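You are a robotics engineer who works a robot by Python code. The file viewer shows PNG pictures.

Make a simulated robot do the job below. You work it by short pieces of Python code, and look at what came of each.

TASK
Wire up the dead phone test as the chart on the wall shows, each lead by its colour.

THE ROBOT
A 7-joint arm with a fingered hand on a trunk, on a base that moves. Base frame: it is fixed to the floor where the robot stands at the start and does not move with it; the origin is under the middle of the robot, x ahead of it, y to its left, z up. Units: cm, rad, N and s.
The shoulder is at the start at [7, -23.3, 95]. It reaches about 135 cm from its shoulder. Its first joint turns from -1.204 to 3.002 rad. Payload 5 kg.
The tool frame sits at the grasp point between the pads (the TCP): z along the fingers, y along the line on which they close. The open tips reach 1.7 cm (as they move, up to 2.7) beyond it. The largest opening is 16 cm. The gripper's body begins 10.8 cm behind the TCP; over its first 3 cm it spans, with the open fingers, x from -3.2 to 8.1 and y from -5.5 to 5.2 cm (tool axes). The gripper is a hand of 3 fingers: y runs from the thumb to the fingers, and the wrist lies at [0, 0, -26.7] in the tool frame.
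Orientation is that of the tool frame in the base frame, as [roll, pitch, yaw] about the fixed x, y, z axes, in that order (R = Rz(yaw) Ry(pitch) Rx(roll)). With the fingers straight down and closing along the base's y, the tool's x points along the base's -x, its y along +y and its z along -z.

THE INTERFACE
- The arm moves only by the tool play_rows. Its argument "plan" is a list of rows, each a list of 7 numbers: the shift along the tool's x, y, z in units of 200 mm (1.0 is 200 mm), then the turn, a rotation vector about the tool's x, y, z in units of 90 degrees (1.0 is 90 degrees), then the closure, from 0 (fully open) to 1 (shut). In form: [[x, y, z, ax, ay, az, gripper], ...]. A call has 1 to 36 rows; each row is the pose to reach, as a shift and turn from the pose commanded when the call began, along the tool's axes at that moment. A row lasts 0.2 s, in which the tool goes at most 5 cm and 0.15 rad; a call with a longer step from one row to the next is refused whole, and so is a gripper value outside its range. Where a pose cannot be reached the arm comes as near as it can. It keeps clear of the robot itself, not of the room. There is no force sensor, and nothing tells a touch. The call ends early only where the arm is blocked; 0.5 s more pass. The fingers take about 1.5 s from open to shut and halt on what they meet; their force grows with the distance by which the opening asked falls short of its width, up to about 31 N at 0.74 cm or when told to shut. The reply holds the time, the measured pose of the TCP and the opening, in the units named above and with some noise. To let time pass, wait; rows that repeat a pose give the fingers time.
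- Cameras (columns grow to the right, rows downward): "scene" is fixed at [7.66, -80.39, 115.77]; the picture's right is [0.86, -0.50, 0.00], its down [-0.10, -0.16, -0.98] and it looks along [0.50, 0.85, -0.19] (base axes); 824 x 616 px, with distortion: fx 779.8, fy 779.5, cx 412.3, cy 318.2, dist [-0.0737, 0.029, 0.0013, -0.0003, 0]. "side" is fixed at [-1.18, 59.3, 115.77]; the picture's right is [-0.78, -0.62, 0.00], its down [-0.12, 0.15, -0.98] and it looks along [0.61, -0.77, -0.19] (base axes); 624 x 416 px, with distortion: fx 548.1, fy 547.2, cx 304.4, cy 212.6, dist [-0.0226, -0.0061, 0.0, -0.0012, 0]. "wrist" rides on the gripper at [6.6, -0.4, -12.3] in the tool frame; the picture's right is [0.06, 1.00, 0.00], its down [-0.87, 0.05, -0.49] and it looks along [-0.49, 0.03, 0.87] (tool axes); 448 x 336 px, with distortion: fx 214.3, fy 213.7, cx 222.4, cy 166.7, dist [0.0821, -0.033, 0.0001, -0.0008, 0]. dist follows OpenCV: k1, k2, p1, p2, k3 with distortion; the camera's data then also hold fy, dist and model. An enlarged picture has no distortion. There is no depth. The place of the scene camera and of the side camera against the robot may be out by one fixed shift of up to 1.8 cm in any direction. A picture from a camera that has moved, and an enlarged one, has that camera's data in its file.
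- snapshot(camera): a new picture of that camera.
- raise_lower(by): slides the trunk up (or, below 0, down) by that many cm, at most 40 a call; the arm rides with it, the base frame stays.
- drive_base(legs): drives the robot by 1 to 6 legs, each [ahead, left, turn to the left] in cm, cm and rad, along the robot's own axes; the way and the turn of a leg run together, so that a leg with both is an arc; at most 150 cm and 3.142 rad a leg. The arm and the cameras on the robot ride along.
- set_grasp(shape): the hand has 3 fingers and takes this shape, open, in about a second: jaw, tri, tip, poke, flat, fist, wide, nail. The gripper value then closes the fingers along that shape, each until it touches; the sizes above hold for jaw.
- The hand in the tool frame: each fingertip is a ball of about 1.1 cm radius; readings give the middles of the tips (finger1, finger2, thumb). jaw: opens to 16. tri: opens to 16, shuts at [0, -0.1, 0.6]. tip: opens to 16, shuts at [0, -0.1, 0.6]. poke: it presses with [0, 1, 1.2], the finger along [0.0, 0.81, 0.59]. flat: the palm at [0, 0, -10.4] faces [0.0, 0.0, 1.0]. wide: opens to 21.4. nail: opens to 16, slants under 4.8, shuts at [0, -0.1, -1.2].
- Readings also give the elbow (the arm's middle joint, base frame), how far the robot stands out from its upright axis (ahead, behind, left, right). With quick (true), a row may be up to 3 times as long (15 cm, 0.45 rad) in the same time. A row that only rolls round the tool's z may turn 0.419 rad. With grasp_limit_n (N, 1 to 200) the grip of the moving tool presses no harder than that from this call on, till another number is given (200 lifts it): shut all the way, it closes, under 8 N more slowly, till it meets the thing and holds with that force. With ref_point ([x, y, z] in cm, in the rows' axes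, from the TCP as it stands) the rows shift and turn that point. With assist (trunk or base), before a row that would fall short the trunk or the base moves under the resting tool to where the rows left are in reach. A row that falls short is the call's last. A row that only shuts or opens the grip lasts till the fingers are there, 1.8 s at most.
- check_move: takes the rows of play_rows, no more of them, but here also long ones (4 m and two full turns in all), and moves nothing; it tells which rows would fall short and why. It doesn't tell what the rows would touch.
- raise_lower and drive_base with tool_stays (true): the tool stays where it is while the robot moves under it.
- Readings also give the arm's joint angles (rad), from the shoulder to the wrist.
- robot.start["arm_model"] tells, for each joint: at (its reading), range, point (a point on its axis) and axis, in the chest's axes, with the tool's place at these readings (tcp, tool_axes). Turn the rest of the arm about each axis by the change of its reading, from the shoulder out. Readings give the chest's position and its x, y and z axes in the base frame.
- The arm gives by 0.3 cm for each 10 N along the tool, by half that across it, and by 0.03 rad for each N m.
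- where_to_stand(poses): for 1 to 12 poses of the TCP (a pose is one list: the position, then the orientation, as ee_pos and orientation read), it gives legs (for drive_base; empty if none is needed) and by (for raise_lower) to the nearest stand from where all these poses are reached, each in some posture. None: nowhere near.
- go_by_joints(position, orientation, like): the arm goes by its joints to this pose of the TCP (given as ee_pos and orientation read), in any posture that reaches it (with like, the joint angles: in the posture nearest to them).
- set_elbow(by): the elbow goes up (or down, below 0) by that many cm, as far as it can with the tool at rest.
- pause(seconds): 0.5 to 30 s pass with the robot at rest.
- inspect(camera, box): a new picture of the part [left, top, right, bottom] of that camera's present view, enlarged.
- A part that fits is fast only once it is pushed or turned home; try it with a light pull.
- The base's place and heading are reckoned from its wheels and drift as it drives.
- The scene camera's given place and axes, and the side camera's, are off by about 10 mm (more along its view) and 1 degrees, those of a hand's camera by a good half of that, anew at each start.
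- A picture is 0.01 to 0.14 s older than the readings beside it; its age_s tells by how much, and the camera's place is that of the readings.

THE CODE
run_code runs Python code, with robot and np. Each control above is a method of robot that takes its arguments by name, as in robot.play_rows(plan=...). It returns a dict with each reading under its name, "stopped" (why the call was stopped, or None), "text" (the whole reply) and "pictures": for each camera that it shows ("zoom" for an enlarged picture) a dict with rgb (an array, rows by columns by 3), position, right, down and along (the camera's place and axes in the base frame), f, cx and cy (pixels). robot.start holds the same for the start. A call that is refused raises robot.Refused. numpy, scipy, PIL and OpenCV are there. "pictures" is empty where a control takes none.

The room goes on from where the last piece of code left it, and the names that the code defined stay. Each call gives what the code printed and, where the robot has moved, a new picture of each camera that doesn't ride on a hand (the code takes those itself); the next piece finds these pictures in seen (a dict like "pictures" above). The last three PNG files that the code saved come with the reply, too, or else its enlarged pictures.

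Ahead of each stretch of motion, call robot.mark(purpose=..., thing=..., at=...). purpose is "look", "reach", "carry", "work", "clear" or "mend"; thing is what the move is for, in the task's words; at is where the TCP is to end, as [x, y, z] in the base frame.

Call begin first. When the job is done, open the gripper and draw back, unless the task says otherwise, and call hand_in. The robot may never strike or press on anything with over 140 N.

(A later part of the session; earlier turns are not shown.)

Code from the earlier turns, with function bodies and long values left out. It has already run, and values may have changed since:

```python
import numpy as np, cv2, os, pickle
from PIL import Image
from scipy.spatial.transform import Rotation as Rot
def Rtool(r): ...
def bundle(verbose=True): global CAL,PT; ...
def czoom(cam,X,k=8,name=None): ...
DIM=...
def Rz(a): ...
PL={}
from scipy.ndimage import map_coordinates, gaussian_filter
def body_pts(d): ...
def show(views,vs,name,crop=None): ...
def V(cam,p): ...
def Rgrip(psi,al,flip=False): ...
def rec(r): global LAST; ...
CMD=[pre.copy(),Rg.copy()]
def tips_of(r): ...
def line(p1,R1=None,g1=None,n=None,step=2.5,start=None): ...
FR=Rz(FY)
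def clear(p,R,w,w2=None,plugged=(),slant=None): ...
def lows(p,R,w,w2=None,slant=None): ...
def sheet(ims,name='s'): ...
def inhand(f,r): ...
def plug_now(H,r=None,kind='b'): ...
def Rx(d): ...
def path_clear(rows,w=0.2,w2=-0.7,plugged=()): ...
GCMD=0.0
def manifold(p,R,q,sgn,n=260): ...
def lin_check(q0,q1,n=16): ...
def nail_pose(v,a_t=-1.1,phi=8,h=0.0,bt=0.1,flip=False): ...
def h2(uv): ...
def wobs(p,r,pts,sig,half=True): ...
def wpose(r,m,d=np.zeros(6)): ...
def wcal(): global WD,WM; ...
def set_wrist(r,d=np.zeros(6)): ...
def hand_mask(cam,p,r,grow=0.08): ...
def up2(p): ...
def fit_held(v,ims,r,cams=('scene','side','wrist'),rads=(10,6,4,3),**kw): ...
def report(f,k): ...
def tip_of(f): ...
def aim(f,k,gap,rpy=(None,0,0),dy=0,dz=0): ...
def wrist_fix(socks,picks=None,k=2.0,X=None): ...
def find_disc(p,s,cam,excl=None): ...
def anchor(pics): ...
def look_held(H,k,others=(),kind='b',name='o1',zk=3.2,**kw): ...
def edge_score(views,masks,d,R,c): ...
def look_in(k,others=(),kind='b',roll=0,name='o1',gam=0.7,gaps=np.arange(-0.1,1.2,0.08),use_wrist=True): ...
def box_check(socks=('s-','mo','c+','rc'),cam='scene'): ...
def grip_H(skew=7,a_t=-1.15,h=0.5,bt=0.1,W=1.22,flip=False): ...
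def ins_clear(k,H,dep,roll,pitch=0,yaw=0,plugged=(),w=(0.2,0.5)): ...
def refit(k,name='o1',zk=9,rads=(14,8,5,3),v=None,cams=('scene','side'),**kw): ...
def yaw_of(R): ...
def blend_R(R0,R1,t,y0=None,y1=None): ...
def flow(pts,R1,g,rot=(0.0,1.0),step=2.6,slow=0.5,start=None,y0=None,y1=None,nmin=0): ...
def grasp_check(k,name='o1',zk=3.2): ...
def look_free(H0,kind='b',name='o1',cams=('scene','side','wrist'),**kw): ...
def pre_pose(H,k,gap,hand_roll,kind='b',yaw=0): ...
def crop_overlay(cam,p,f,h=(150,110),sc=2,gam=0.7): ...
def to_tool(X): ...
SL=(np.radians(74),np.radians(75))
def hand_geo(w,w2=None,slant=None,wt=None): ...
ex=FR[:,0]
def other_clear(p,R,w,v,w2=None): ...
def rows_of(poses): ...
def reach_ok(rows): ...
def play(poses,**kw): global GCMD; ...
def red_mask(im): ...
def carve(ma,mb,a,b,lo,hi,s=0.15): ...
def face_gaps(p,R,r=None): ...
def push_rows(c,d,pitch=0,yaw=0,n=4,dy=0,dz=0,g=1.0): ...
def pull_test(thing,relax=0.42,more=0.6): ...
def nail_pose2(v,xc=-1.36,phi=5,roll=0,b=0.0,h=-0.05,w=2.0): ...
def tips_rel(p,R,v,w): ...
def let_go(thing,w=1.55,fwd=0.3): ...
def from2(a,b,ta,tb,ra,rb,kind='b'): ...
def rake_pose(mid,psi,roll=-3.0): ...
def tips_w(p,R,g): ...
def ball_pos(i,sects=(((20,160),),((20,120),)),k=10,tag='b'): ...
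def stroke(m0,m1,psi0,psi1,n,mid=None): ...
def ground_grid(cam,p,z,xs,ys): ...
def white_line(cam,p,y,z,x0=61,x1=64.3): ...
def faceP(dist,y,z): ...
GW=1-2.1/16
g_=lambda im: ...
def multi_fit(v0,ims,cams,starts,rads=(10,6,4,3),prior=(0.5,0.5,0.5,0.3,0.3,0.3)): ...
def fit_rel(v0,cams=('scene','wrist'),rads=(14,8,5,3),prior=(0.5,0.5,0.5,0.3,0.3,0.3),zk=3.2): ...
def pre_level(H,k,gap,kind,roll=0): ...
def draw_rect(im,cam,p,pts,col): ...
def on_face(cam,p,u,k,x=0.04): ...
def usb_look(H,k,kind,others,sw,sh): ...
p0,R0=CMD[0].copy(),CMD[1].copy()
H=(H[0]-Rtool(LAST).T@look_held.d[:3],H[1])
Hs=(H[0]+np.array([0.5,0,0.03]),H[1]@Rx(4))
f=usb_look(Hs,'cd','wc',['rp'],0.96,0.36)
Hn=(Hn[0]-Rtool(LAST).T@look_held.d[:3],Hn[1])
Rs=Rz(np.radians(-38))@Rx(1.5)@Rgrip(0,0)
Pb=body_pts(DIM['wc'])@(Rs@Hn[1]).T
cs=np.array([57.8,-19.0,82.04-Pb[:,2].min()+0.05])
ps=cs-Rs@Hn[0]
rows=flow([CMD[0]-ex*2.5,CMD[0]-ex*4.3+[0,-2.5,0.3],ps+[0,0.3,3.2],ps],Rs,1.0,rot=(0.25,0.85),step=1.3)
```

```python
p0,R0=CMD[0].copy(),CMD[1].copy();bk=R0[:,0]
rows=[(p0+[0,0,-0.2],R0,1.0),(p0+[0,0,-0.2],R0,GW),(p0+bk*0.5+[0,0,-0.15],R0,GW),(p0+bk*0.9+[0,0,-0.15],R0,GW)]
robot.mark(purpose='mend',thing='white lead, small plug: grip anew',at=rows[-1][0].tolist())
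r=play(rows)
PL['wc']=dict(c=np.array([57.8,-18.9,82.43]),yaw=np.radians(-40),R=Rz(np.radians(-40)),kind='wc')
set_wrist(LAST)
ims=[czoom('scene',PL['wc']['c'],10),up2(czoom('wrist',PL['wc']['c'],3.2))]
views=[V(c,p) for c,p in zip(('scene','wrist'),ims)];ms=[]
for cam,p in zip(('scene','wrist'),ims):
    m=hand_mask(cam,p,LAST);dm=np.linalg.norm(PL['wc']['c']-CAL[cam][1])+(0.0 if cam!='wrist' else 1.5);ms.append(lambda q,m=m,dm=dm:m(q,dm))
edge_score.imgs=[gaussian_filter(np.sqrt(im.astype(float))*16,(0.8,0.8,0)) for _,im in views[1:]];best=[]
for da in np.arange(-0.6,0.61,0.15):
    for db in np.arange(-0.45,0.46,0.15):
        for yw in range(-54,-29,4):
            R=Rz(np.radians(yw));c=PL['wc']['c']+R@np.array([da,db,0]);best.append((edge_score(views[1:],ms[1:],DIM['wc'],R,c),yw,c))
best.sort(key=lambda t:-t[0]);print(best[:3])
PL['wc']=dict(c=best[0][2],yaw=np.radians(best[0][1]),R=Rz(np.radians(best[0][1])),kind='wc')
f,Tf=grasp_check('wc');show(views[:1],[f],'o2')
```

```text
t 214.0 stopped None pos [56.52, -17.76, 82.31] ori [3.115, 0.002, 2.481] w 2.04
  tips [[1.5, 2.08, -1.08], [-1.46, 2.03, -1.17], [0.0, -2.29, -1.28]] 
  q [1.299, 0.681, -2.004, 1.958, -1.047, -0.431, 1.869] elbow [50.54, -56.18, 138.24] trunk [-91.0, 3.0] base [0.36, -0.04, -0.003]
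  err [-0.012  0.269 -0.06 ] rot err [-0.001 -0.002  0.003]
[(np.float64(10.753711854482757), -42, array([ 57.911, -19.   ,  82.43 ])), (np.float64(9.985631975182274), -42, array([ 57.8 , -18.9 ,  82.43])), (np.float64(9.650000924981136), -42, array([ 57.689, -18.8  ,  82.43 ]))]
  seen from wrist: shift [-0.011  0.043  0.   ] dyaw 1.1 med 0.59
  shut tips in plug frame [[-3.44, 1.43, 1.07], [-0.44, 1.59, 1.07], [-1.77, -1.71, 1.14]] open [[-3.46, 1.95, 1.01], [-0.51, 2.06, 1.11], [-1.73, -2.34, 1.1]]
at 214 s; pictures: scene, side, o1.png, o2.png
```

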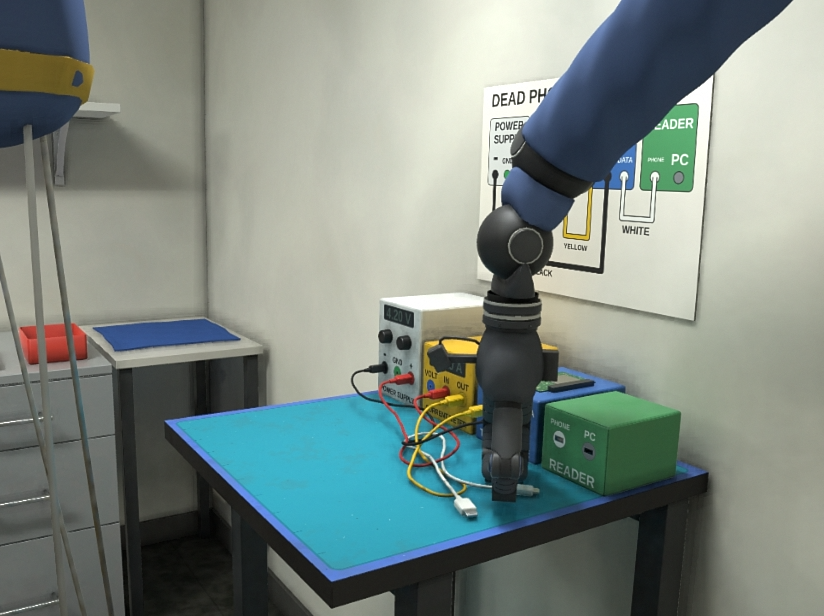

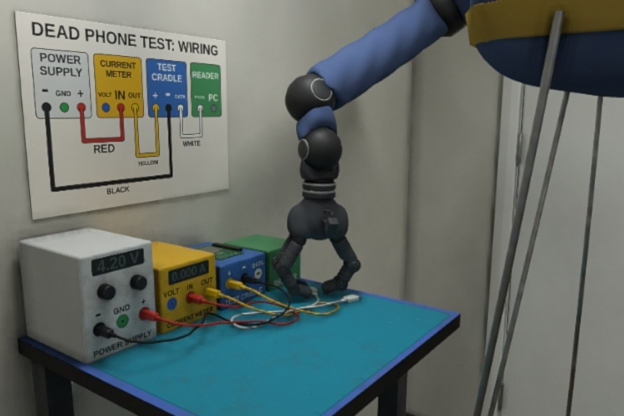

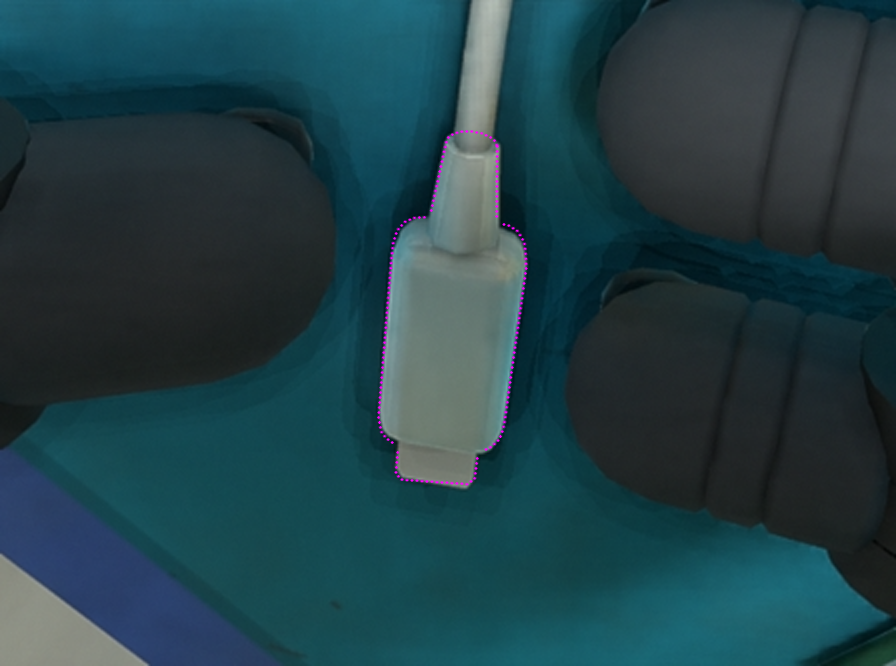

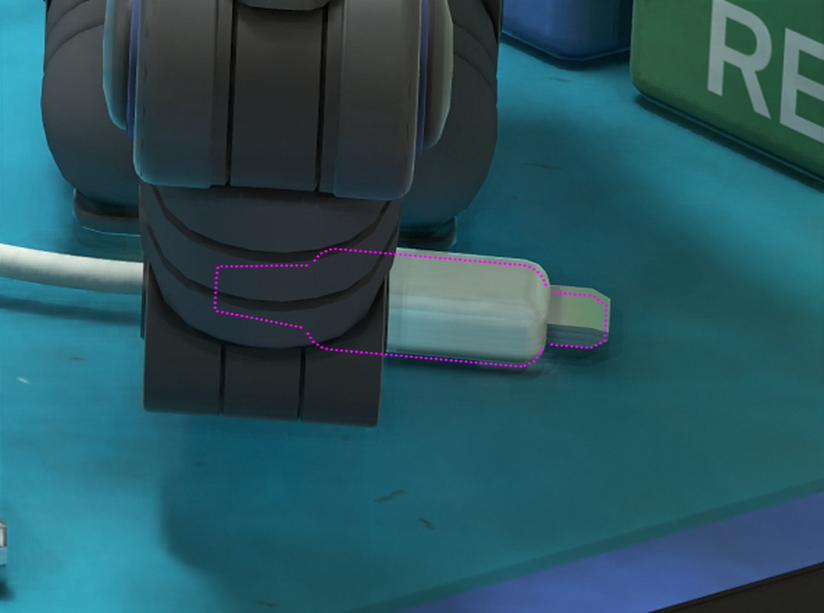

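```python
import inspect as _i
print(CMD[0], np.degrees(Rot.from_matrix(CMD[1]).as_euler('xyz')), GCMD, GW)
print({k:LAST[k] for k in LAST if k not in ('pictures','text')})
print(PL['wc'], PL['wa'], DIM)
f,Tf=grasp_check('wc')
a=czoom('scene',PL['wc']['c'],6);b=czoom('side',PL['wc']['c'],6)
Image.fromarray(a['rgb']).save('a.png');Image.fromarray(b['rgb']).save('b.png')
```

```text
[ 56.532 -18.029  82.37 ] [178.5   0.  142. ] 0.86875 0.86875
{'stopped': None, 'clock': 214.0, 'ee_pos': [56.52, -17.76, 82.31], 'orientation': [3.115, 0.002, 2.481], 'gripper_width': 2.04, 'shape': 'nail', 'fingertips': [[1.5, 2.08, -1.08], [-1.46, 2.03, -1.17], [0.0, -2.29, -1.28]], 'joint angles': [1.299, 0.681, -2.004, 1.958, -1.047, -0.431, 1.869], 'elbow': [50.54, -56.18, 138.24], "joints allow a turn about the tool's z of": [1.222, -5.061], 'trunk travel left (down, up)': [-91.0, 3.0], 'robot x, y, heading': [0.36, -0.04, -0.003], 'stands out': [67.2, 28.0, 28.0, 65.8], 'chest position': [0.68, -0.56, 151.98], 'chest axes': [[1.0, 0.0, -0.0042], [0.0, 1.0, 0.0038], [0.0042, -0.0038, 1.0]]}
{'c': array([ 57.911, -19.   ,  82.43 ]), 'yaw': np.float64(-0.7330382858376184), 'R': array([[ 0.743,  0.669,  0.   ],
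       [-0.669,  0.743, -0.   ],
       [-0.   ,  0.   ,  1.   ]]), 'kind': 'wc'} {'c': array([ 50.25 , -19.805,  82.497]), 'R': array([[-0.373,  0.928,  0.003],
       [-0.928, -0.373,  0.01 ],
       [ 0.011,  0.001,  1.   ]]), 'yaw': np.float64(-1.952738470951328), 'kind': 'wa'} {'b': {'L': 2.6, 'W': 1.22, 'H': 1.22, 'pl': 1.39, 'pw': 0.36, 'ph': 0.38, 'rl': 1.02, 'round': True, 'r': 0.3, 'r0': 0.36}, 'wa': {'L': 2.6, 'W': 1.68, 'H': 0.9, 'pl': 0.95, 'pw': 1.22, 'ph': 0.44, 'rl': 1.02, 'r': 0.28, 'r0': 0.36}, 'wc': {'L': 2.6, 'W': 1.32, 'H': 0.82, 'pl': 0.65, 'pw': 0.85, 'ph': 0.26, 'rl': 1.0, 'r': 0.28, 'r0': 0.34}}
  seen from wrist: shift [0.005 0.043 0.   ] dyaw 1.0 med 0.59
  shut tips in plug frame [[-3.45, 1.42, 1.07], [-0.46, 1.59, 1.07], [-1.78, -1.71, 1.14]] open [[-3.48, 1.94, 1.01], [-0.52, 2.06, 1.11], [-1.74, -2.34, 1.1]]
at 214 s; pictures: o1.png, a.png, b.png
```

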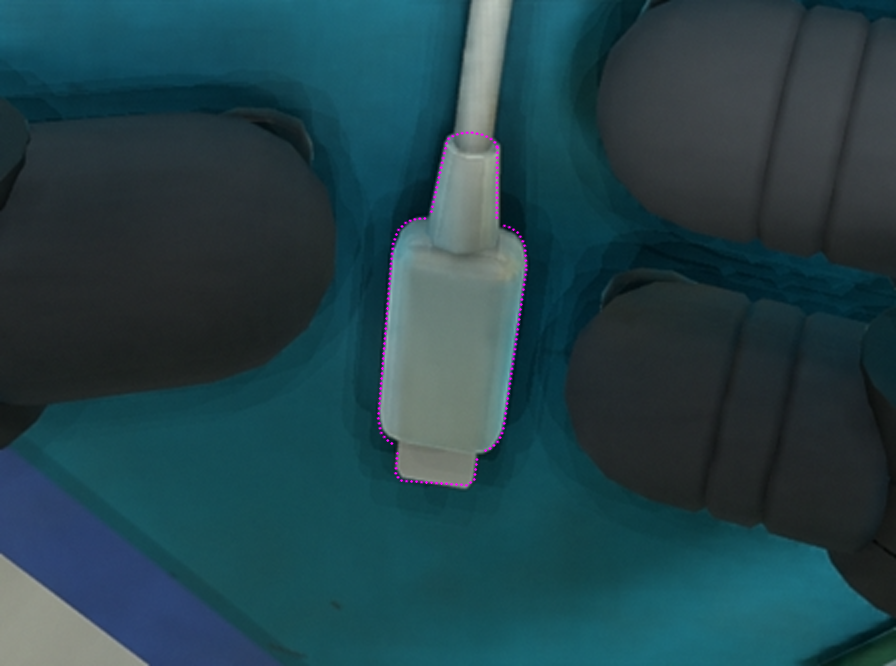

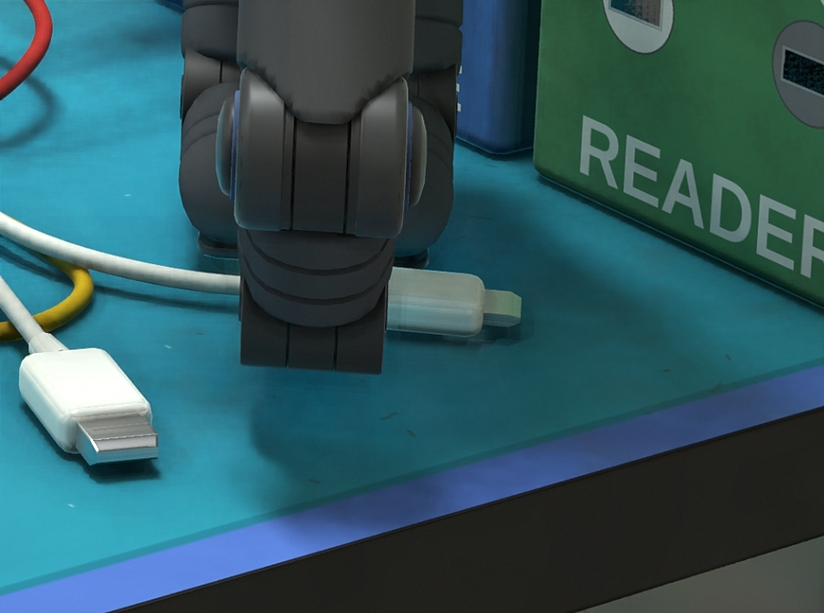

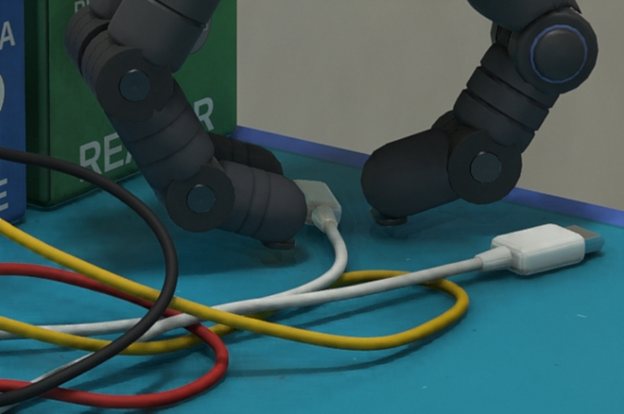

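```python
PL['wc'].update(c=f['c'],R=f['R'],yaw=f['yaw'])
p=np.array([56.68,-18.02,82.07])
print(lows(p,CMD[1],2.05))
robot.mark(purpose='mend',thing='white lead, small plug',at=p.tolist())
r=play(line(p,n=2))
f,Tf=grasp_check('wc')
a=czoom('scene',PL['wc']['c'],6);b=czoom('side',PL['wc']['c'],6)
Image.fromarray(a['rgb']).save('a.png');Image.fromarray(b['rgb']).save('b.png')
```

```text
[('tnail', -0.08), ('f1nail', -0.04), ('f2nail', -0.04), ('td', 0.11), ('f1d', 0.2), ('f2d', 0.2), ('tm', 0.62)]
t 214.9 stopped None pos [56.66, -17.83, 81.96] ori [3.115, 0.002, 2.481] w 2.04
  tips [[1.5, 2.08, -1.08], [-1.46, 2.03, -1.17], [0.0, -2.29, -1.28]] 
  q [1.295, 0.679, -2.004, 1.95, -1.044, -0.431, 1.862] elbow [50.51, -55.84, 138.06] trunk [-91.0, 3.0] base [0.36, -0.04, -0.003]
  err [-0.02  0.19 -0.11] rot err [-0.001 -0.002  0.003]
  seen from wrist: shift [ 0.051 -0.025  0.   ] dyaw 0.1 med 0.51
  shut tips in plug frame [[-3.35, 1.49, 0.72], [-0.36, 1.65, 0.72], [-1.68, -1.65, 0.79]] open [[-3.38, 2.01, 0.66], [-0.42, 2.12, 0.76], [-1.65, -2.27, 0.75]]
at 215 s; pictures: scene, side, o1.png, a.png, b.png
```

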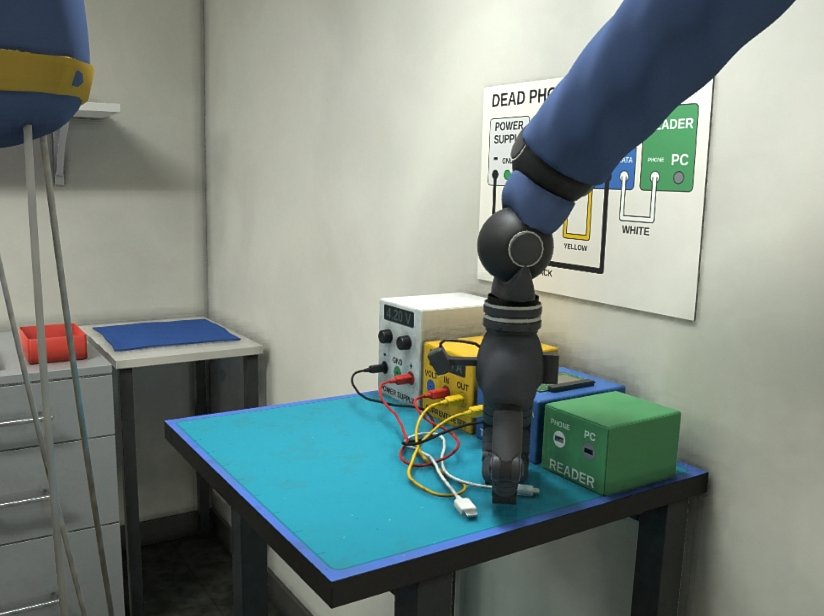

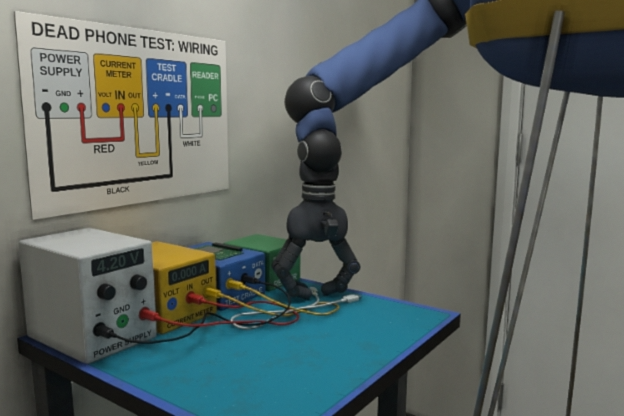

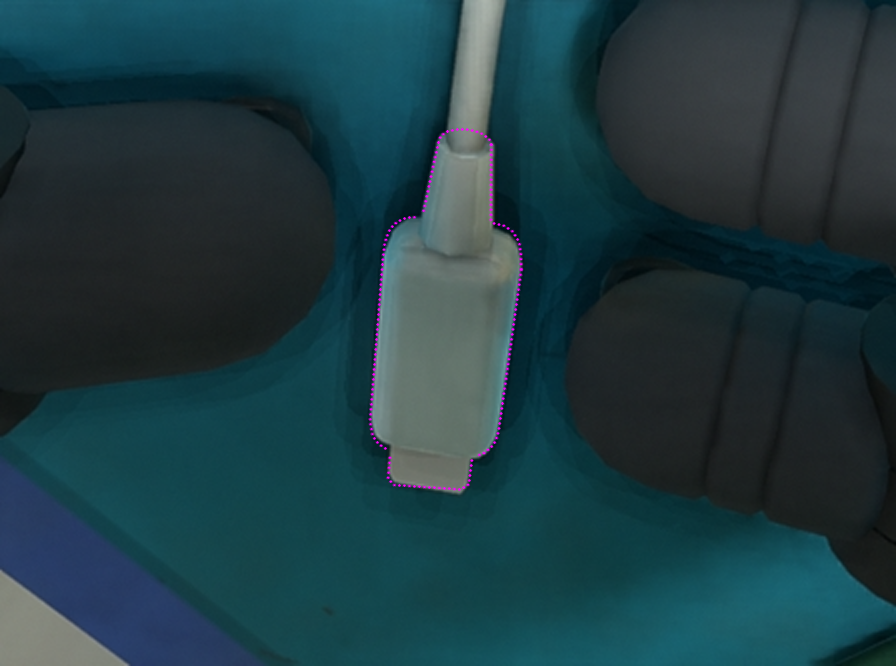

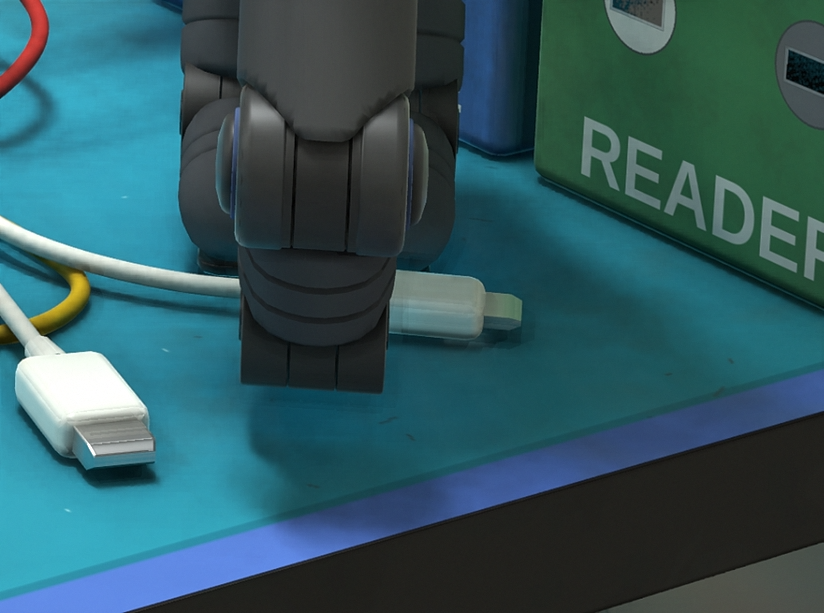

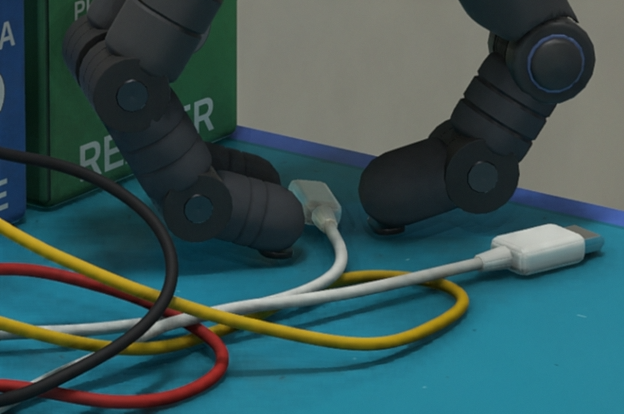

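```python
PL['wc'].update(c=f['c'],R=f['R'],yaw=f['yaw'])
p=CMD[0]+np.array([0.05,-0.04,0.0])
r=play([(p,CMD[1],1.0)],grasp_limit_n=6)
v0=dict(c=PL['wc']['c'],R=PL['wc']['R'],kind='wc')
set_wrist(LAST)
f,views,ims=fit_rel(v0)
print(f['c'],np.degrees(Rot.from_matrix(f['R']).as_euler('xyz')),f['med']);Hn=inhand(f,LAST);print(Hn[0])
print(((tips_of(LAST)-f['c'])@f['R']).round(2))
show(views,[f],'o1')
b=czoom('side',PL['wc']['c'],8);Image.fromarray(b['rgb']).save('b.png')
```

```text
t 216.0 stopped None pos [56.79, -17.91, 82.1] ori [3.115, 0.002, 2.481] w 0.45
  tips [[1.46, 0.73, -1.08], [-1.52, 1.28, -1.18], [-0.06, -1.79, -1.32]] 
  q [1.304, 0.677, -2.016, 1.95, -1.037, -0.426, 1.866] elbow [50.94, -56.11, 138.21] trunk [-91.0, 3.0] base [0.36, -0.04, -0.003]
  err [0.06 0.15 0.03] rot err [-0.001 -0.002  0.003]
[ 57.952 -19.221  82.403] [ -3.118   0.853 -41.011] 0.4609817489462955
[-1.722 -0.314 -0.308]
[[-3.25  0.8   0.79]
 [-0.3   1.5   0.99]
 [-1.59 -1.64  0.86]]
at 216 s; pictures: scene, side, o1.png, b.png
```

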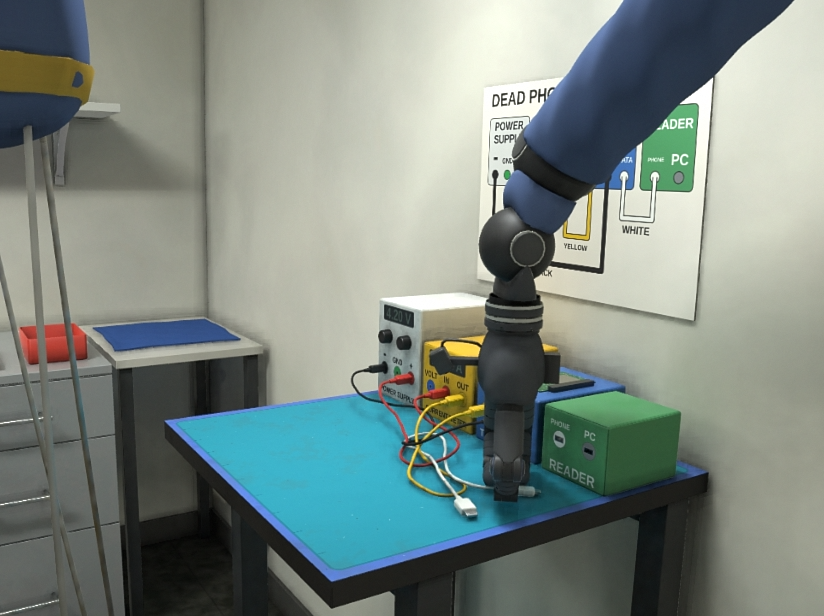

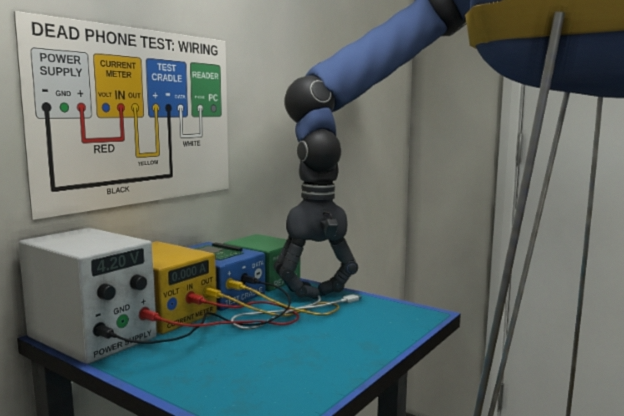

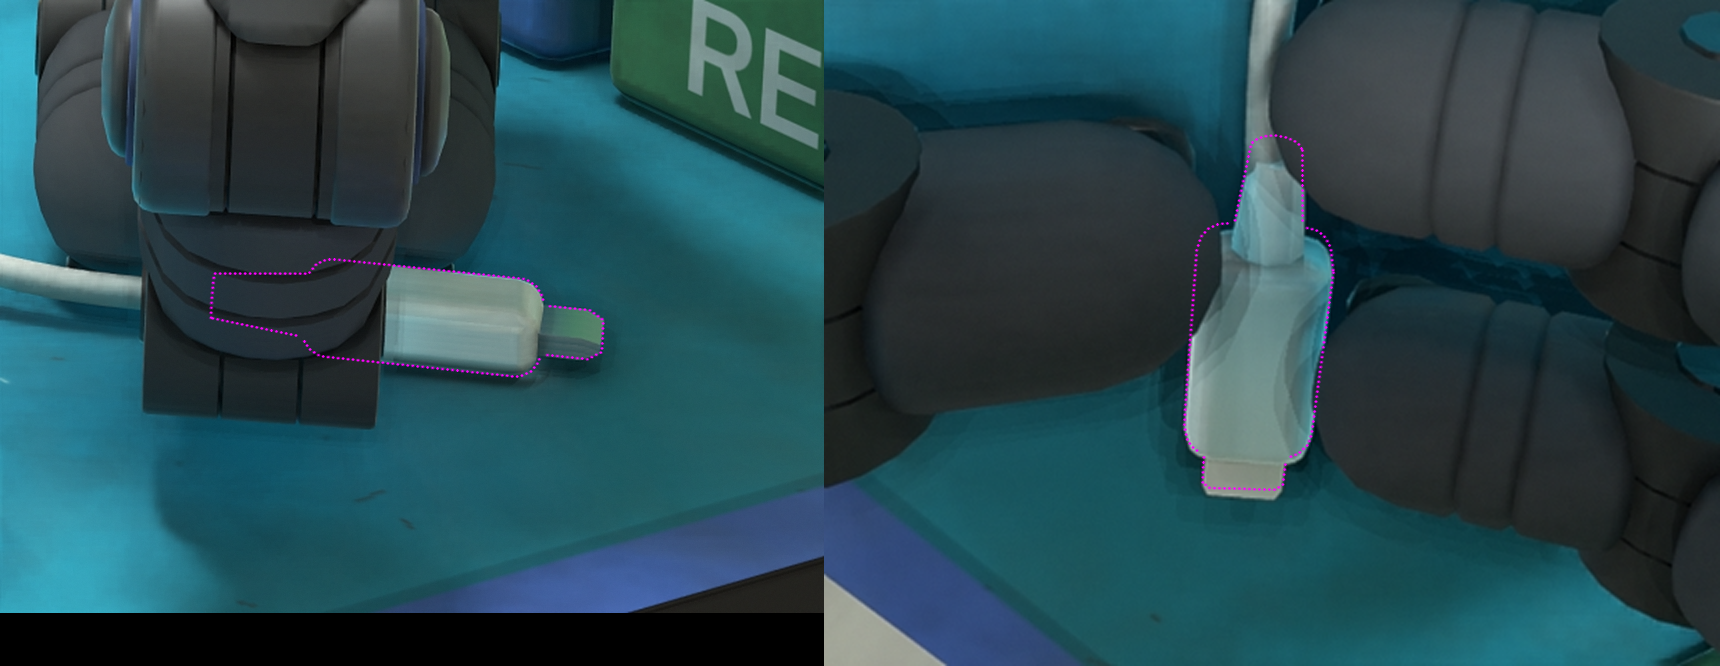

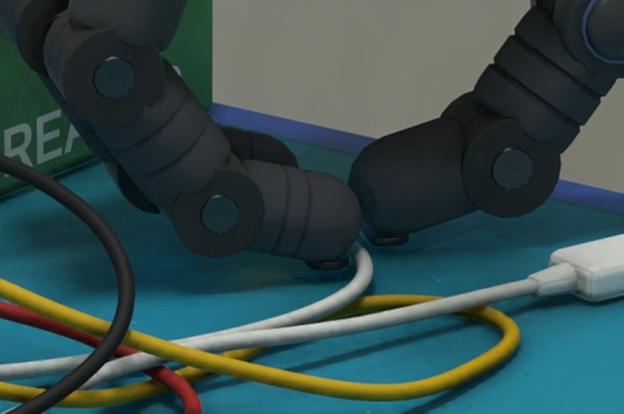

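```python
H0=Hn
p=CMD[0]+np.array([0,0,1.8])
robot.mark(purpose='carry',thing='white lead, small plug',at=p.tolist())
r=play(line(p,n=3),grasp_limit_n=6)
set_wrist(LAST)
v0=plug_now(H0,kind='wc')
cams=('scene','wrist');ims=[czoom('scene',v0['c'],10),up2(czoom('wrist',v0['c'],3.2))]
f,views=multi_fit(v0,ims,cams,[(0,0,0,0),(0,-0.2,-6,5),(0,-0.2,0,0),(0,-0.3,-10,8),(0,0.2,0,0)])
Hn=inhand(f,LAST);print(Hn[0]);print(((tips_of(LAST)-f['c'])@f['R']).round(2))
show(views,[f],'o1')
b=czoom('side',f['c'],8);Image.fromarray(b['rgb']).save('b.png')
```

```text
t 217.4 stopped None pos [56.73, -17.97, 83.65] ori [3.118, 0.003, 2.48] w 0.2
  tips [[1.47, 0.63, -1.27], [-1.57, 1.22, -1.14], [0.0, -1.62, -1.25]] 
  q [1.321, 0.684, -2.005, 1.974, -1.059, -0.419, 1.885] elbow [51.07, -56.21, 139.1] trunk [-91.0, 3.0] base [0.36, -0.04, -0.003]
  err [ 0.    0.09 -0.22] rot err [-0.004 -0.001  0.002]
10.4 [ 57.95 -19.33  83.87] [  6.4   4.8 -40.9] 0.48
8.5 [ 57.93 -19.32  83.92] [ -2.9   3.4 -41.4] 0.56
7.6 [ 57.95 -19.34  83.78] [-10.2   5.  -41.6] 0.62
5.3 [ 57.85 -19.23  84.12] [-13.1   1.2 -41. ] 0.58
[-1.799 -0.317 -0.226]
[[-3.39  0.83  0.69]
 [-0.39  1.59  0.75]
 [-1.81 -1.32  0.99]]
at 217 s; pictures: scene, side, o1.png, b.png
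```

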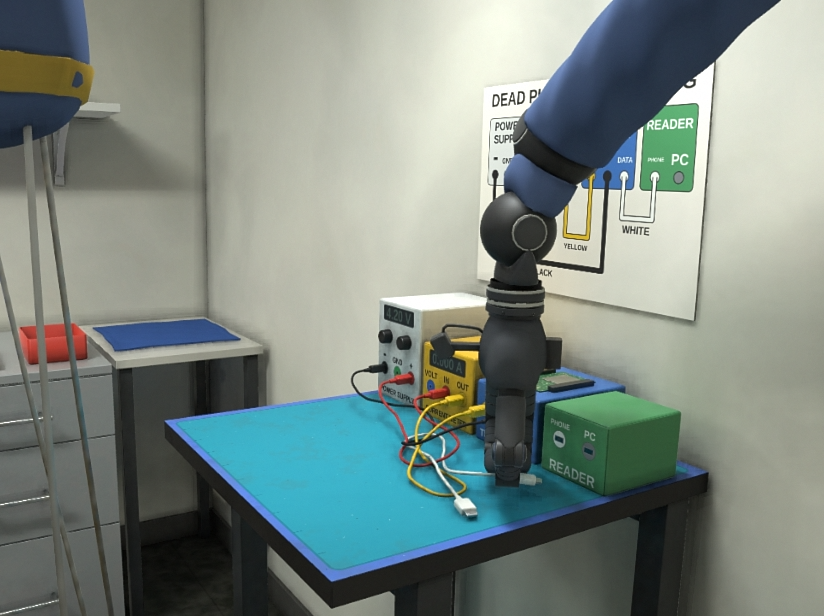

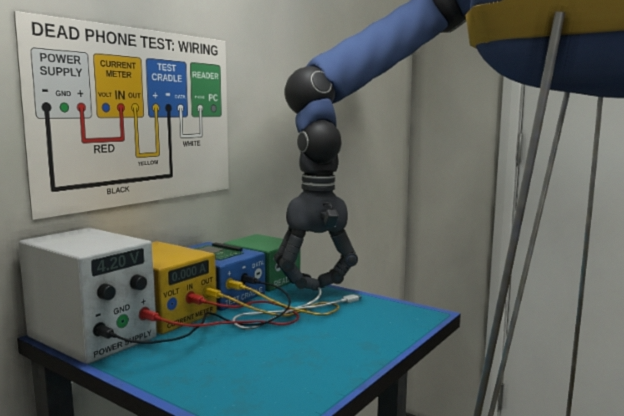

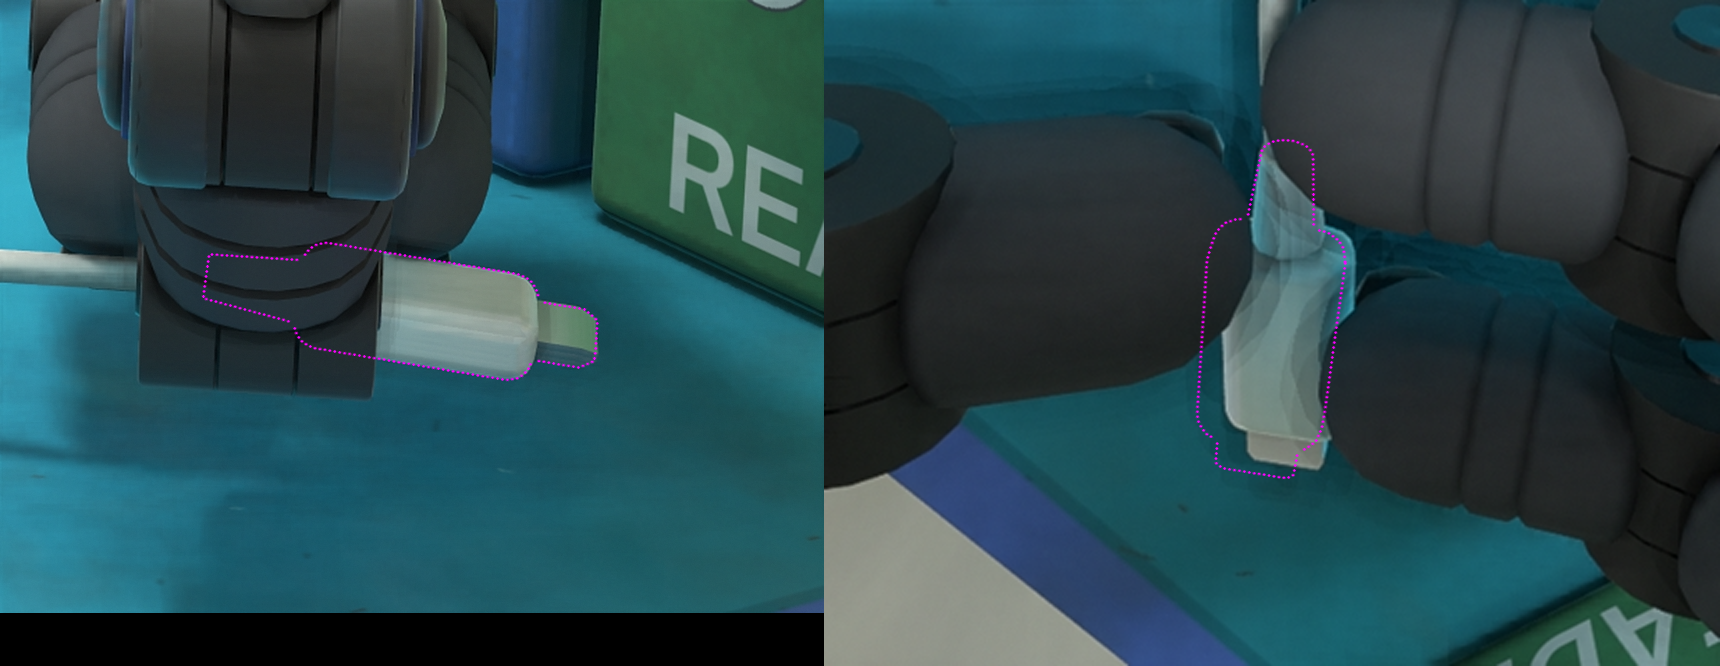

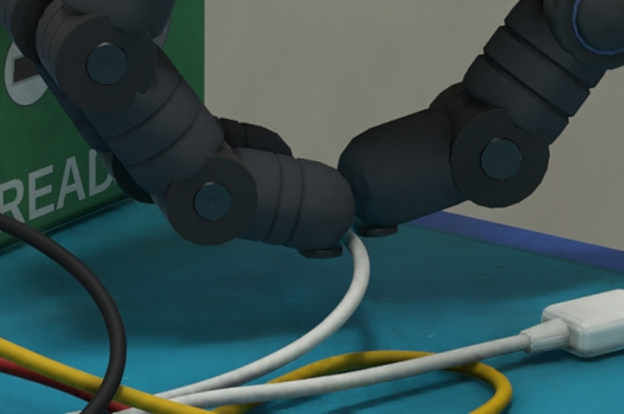

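```python
v1=dict(v0);v1['c']=v0['c']+v0['R']@np.array([-0.05,0.27,-0.2])
f,views=multi_fit(v1,ims,cams,[(0,0,0,0),(0,-0.1,-6,5),(0,0,-8,5),(0,-0.1,-12,6),(0,0.1,-4,4),(0.1,0,-8,5),(-0.1,0,-8,5)])
Hn=inhand(f,LAST);print(Hn[0]);print(((tips_of(LAST)-f['c'])@f['R']).round(2))
show(views,[f],'o1')
```

```text
13.9 [ 58.08 -19.18  83.8 ] [  8.    6.5 -35.3] 0.5
13.8 [ 58.08 -19.18  83.8 ] [  8.    6.5 -35.3] 0.5
12.5 [ 58.11 -19.14  83.78] [  7.4   5.9 -38.4] 0.46
9.0 [ 58.11 -19.15  83.63] [-24.2   6.3 -39.9] 0.52
[-1.81  -0.125 -0.143]
[[-3.36  0.97  0.63]
 [-0.3   1.46  0.81]
 [-1.99 -1.31  1.04]]
at 217 s; pictures: o1.png
```

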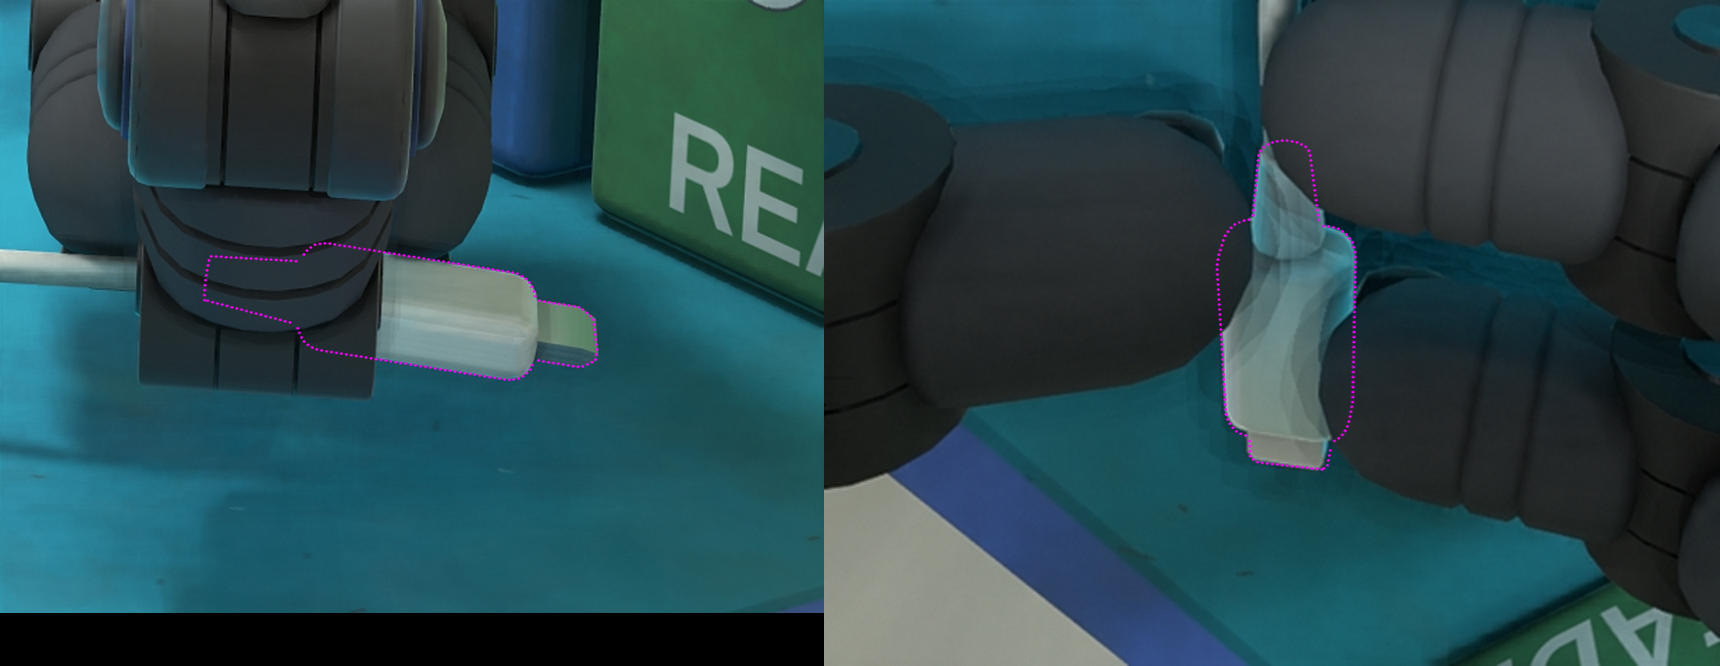

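```python
PLUGGED=['mi','s+','mo','c+','s-','c-']
for ro in (0,2,4,8):
    for gap in (0.55,-0.65):
        p,R=pre_level(Hn,'cd',gap,'wc',roll=ro);print(ro,gap,np.degrees(Rot.from_matrix(R).as_euler('xyz')).round(1),clear(p,R,-0.9,0.3,PLUGGED))
```

```text
0 0.55 [-173.6    7.  -179.5] {'plug c+': (1.41, 'f2m'), 'plug c-': (-0.47, 'f2d')}
0 -0.65 [-173.6    7.  -179.5] {'cradle': (0.4, 'f2drum'), 'plug c+': (1.38, 'f2m'), 'plug c-': (-0.54, 'f2d')}
2 0.55 [-175.6    6.9 -179.8] {'plug c-': (-0.37, 'f2d')}
2 -0.65 [-175.6    6.9 -179.8] {'cradle': (0.4, 'f2drum'), 'plug c-': (-0.43, 'f2d')}
4 0.55 [-177.7    6.8 -180. ] {'plug c-': (-0.27, 'f2d')}
4 -0.65 [-177.7    6.8 -180. ] {'cradle': (0.4, 'f2drum'), 'plug c-': (-0.32, 'f2d')}
8 0.55 [178.3   6.7 179.5] {'plug c-': (-0.07, 'f2d')}
8 -0.65 [178.3   6.7 179.5] {'cradle': (0.4, 'f2drum'), 'plug c-': (-0.11, 'f2d')}
at 217 s; pictures: none, as the robot has not moved
```

```python
print(SL)
yaw_h=np.radians(-38.0)
Rn=Rz(yaw_h)@Rx(7)@Rgrip(0,0)
print(np.degrees(Rot.from_matrix(Rn).as_euler('xyz')))
p=CMD[0].copy();p[2]=82.47
print(lows(p,Rn,2.0),lows(p,Rn,0.5))
robot.mark(purpose='mend',thing='white lead, small plug',at=p.tolist())
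rows=line(p,Rn,n=4)+[(p,Rn,1-1.9/16)]
r=play(rows,grasp_limit_n=6)
PL['wc'].update(c=np.array([58.05,-19.22,82.43]),yaw=np.radians(-36),R=Rz(np.radians(-36)))
f,Tf=grasp_check('wc')
a=czoom('scene',PL['wc']['c'],8);b=czoom('side',PL['wc']['c'],8)
Image.fromarray(a['rgb']).save('a.png');Image.fromarray(b['rgb']).save('b.png')
```

```text
(np.float64(1.2915436464758039), np.float64(1.3089969389957472))
[173.   0. 142.]
[('tnail', 0.16), ('td', 0.29), ('f1nail', 0.5), ('f2nail', 0.5), ('tm', 0.58), ('tdrum', 0.62), ('f1d', 0.79)] [('tnail', 0.25), ('td', 0.38), ('f1nail', 0.41), ('f2nail', 0.41), ('tm', 0.67), ('f1d', 0.7), ('f2d', 0.7)]
t 219.1 stopped None pos [56.79, -18.07, 82.28] ori [3.022, 0.003, 2.479] w 1.78
  tips [[1.57, 1.91, -1.19], [-1.49, 1.97, -1.16], [0.03, -2.1, -1.32]] 
  q [1.279, 0.747, -2.0, 1.993, -0.937, -0.48, 1.782] elbow [48.42, -58.85, 138.03] trunk [-91.0, 3.0] base [0.36, -0.04, -0.003]
  err [ 0.06 -0.01 -0.19] rot err [-0.004 -0.001  0.001]
  seen from wrist: shift [0.031 0.009 0.   ] dyaw -3.1 med 0.55
  shut tips in plug frame [[-3.26, 1.47, 1.17], [-0.26, 1.53, 1.18], [-1.7, -1.71, 0.94]] open [[-3.34, 1.81, 1.25], [-0.28, 1.93, 1.24], [-1.72, -2.15, 0.91]]
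at 219 s; pictures: scene, side, o1.png, a.png, b.png
```

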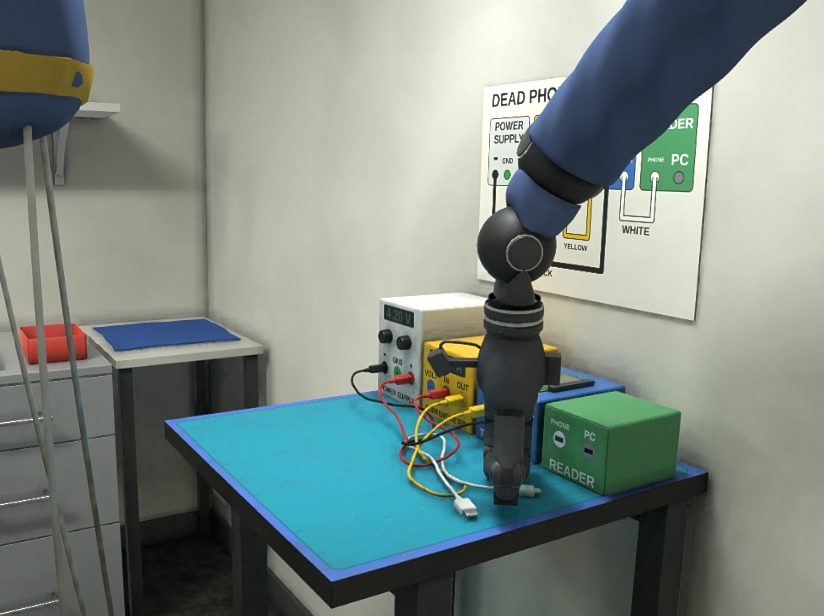

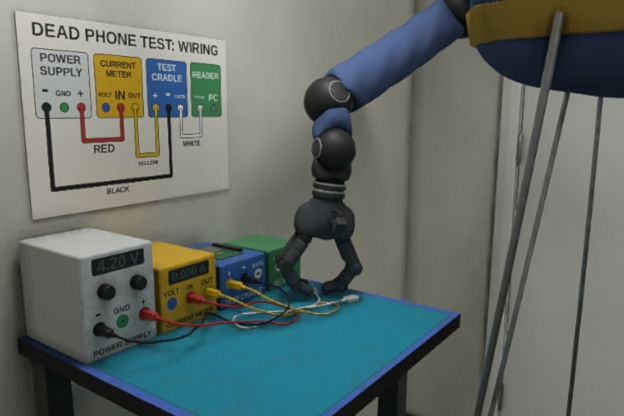

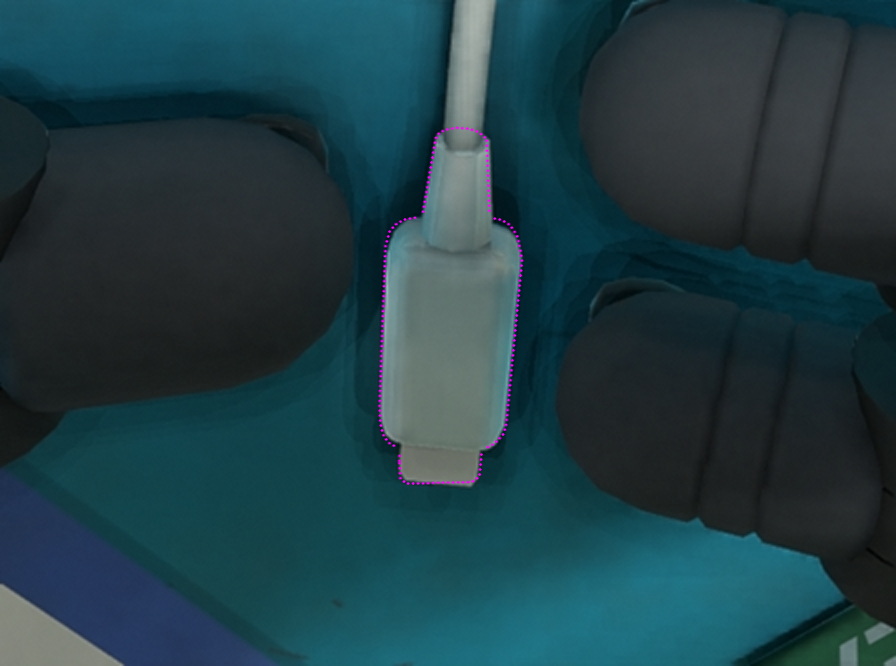

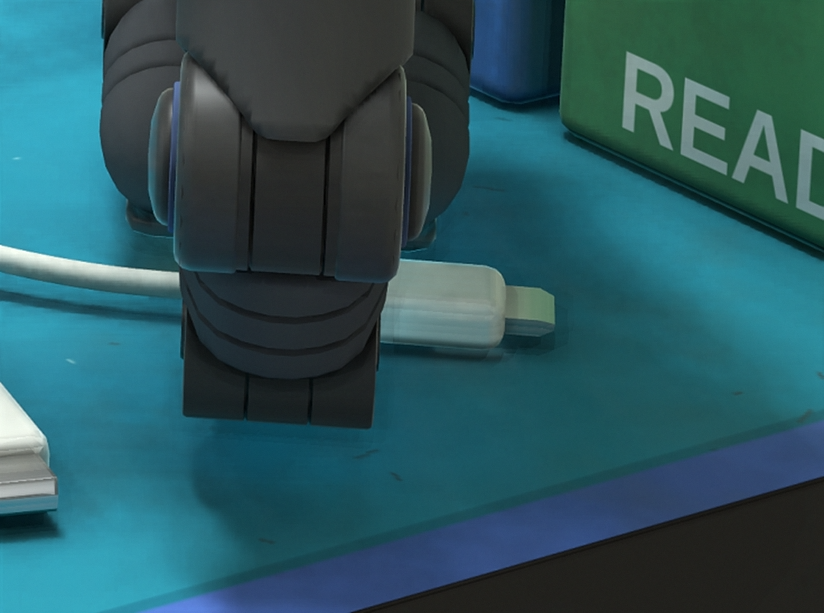

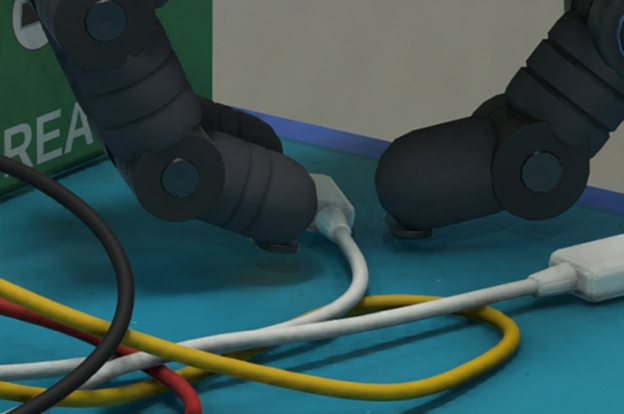

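```python
PL['wc'].update(c=f['c'],R=f['R'],yaw=f['yaw'])
p=CMD[0]+f['R']@np.array([0.26,0.08,0.04])
robot.mark(purpose='reach',thing='white lead, small plug',at=p.tolist())
r=play(line(p,n=2)+[(p,CMD[1],1.0)],grasp_limit_n=8)
v0=dict(c=PL['wc']['c'],R=PL['wc']['R'],kind='wc')
set_wrist(LAST)
cams=('scene','wrist');ims=[czoom('scene',v0['c'],10),up2(czoom('wrist',v0['c'],3.2))]
def mfit(v0,ims,cams,dys=(0,),starts=((0,0,0,0),(0.12,0,0,0),(0,0,-6,3),(0,0,6,3))):
    best=None
    for dy in dys:
        v=dict(v0);v['c']=v0['c']+v0['R'][:,1]*dy
        f,views=multi_fit(v,ims,cams,starts)
        if best is None or f['score']>best['score']: best=f
    return best,views
f,views=mfit(v0,ims,cams,dys=(-0.15,0,0.15))
Hn=inhand(f,LAST);print(Hn[0],np.degrees(Rot.from_matrix(f['R']).as_euler('xyz')));print(((tips_of(LAST)-f['c'])@f['R']).round(2))
show(views,[f],'o1')
b=czoom('side',PL['wc']['c'],8);Image.fromarray(b['rgb']).save('b.png')
```

```text
t 221.0 stopped None pos [57.04, -18.1, 82.4] ori [3.022, 0.005, 2.479] w 0.28
  tips [[1.54, 0.8, -1.3], [-1.51, 1.42, -1.09], [0.01, -1.45, -1.26]] 
  q [1.281, 0.747, -1.998, 1.986, -0.937, -0.475, 1.777] elbow [48.42, -58.85, 138.03] trunk [-91.0, 3.0] base [0.36, -0.04, -0.003]
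  err [ 0.058  0.062 -0.11 ] rot err [-0.005 -0.002  0.001]
7.5 [ 58.02 -19.28  82.48] [ -1.5   1.  -38.9] 0.82
7.2 [ 58.04 -19.27  82.42] [  3.5  -0.9 -38.9] 1.01
7.1 [ 58.12 -19.33  82.44] [  6.6   2.8 -36.5] 0.61
6.0 [ 57.98 -19.32  82.48] [  7.1   1.1 -42. ] 0.46
8.6 [ 58.11 -19.19  82.41] [  7.8   3.  -37.5] 0.5
7.9 [ 58.1  -19.2   82.42] [ -1.9   0.4 -37.9] 0.98
7.6 [ 58.1  -19.2   82.42] [ -1.6   0.1 -37.9] 1.1
7.5 [ 58.1  -19.2   82.42] [ -1.9   0.4 -37.9] 0.96
14.0 [ 58.18 -19.07  82.44] [ -9.2  -0.6 -44.1] 0.44
14.0 [ 58.18 -19.07  82.44] [ -9.2  -0.5 -44.1] 0.45
14.0 [ 58.18 -19.07  82.44] [ -9.2  -0.6 -44.1] 0.44
11.9 [ 58.19 -19.08  82.41] [ -4.6  -0.2 -44.1] 0.67
[-1.499 -0.058 -0.038] [ -9.18   -0.575 -44.098]
[[-3.09  0.15  1.41]
 [-0.13  1.12  1.42]
 [-1.33 -1.83  0.77]]
at 221 s; pictures: scene, side, o1.png, b.png
```

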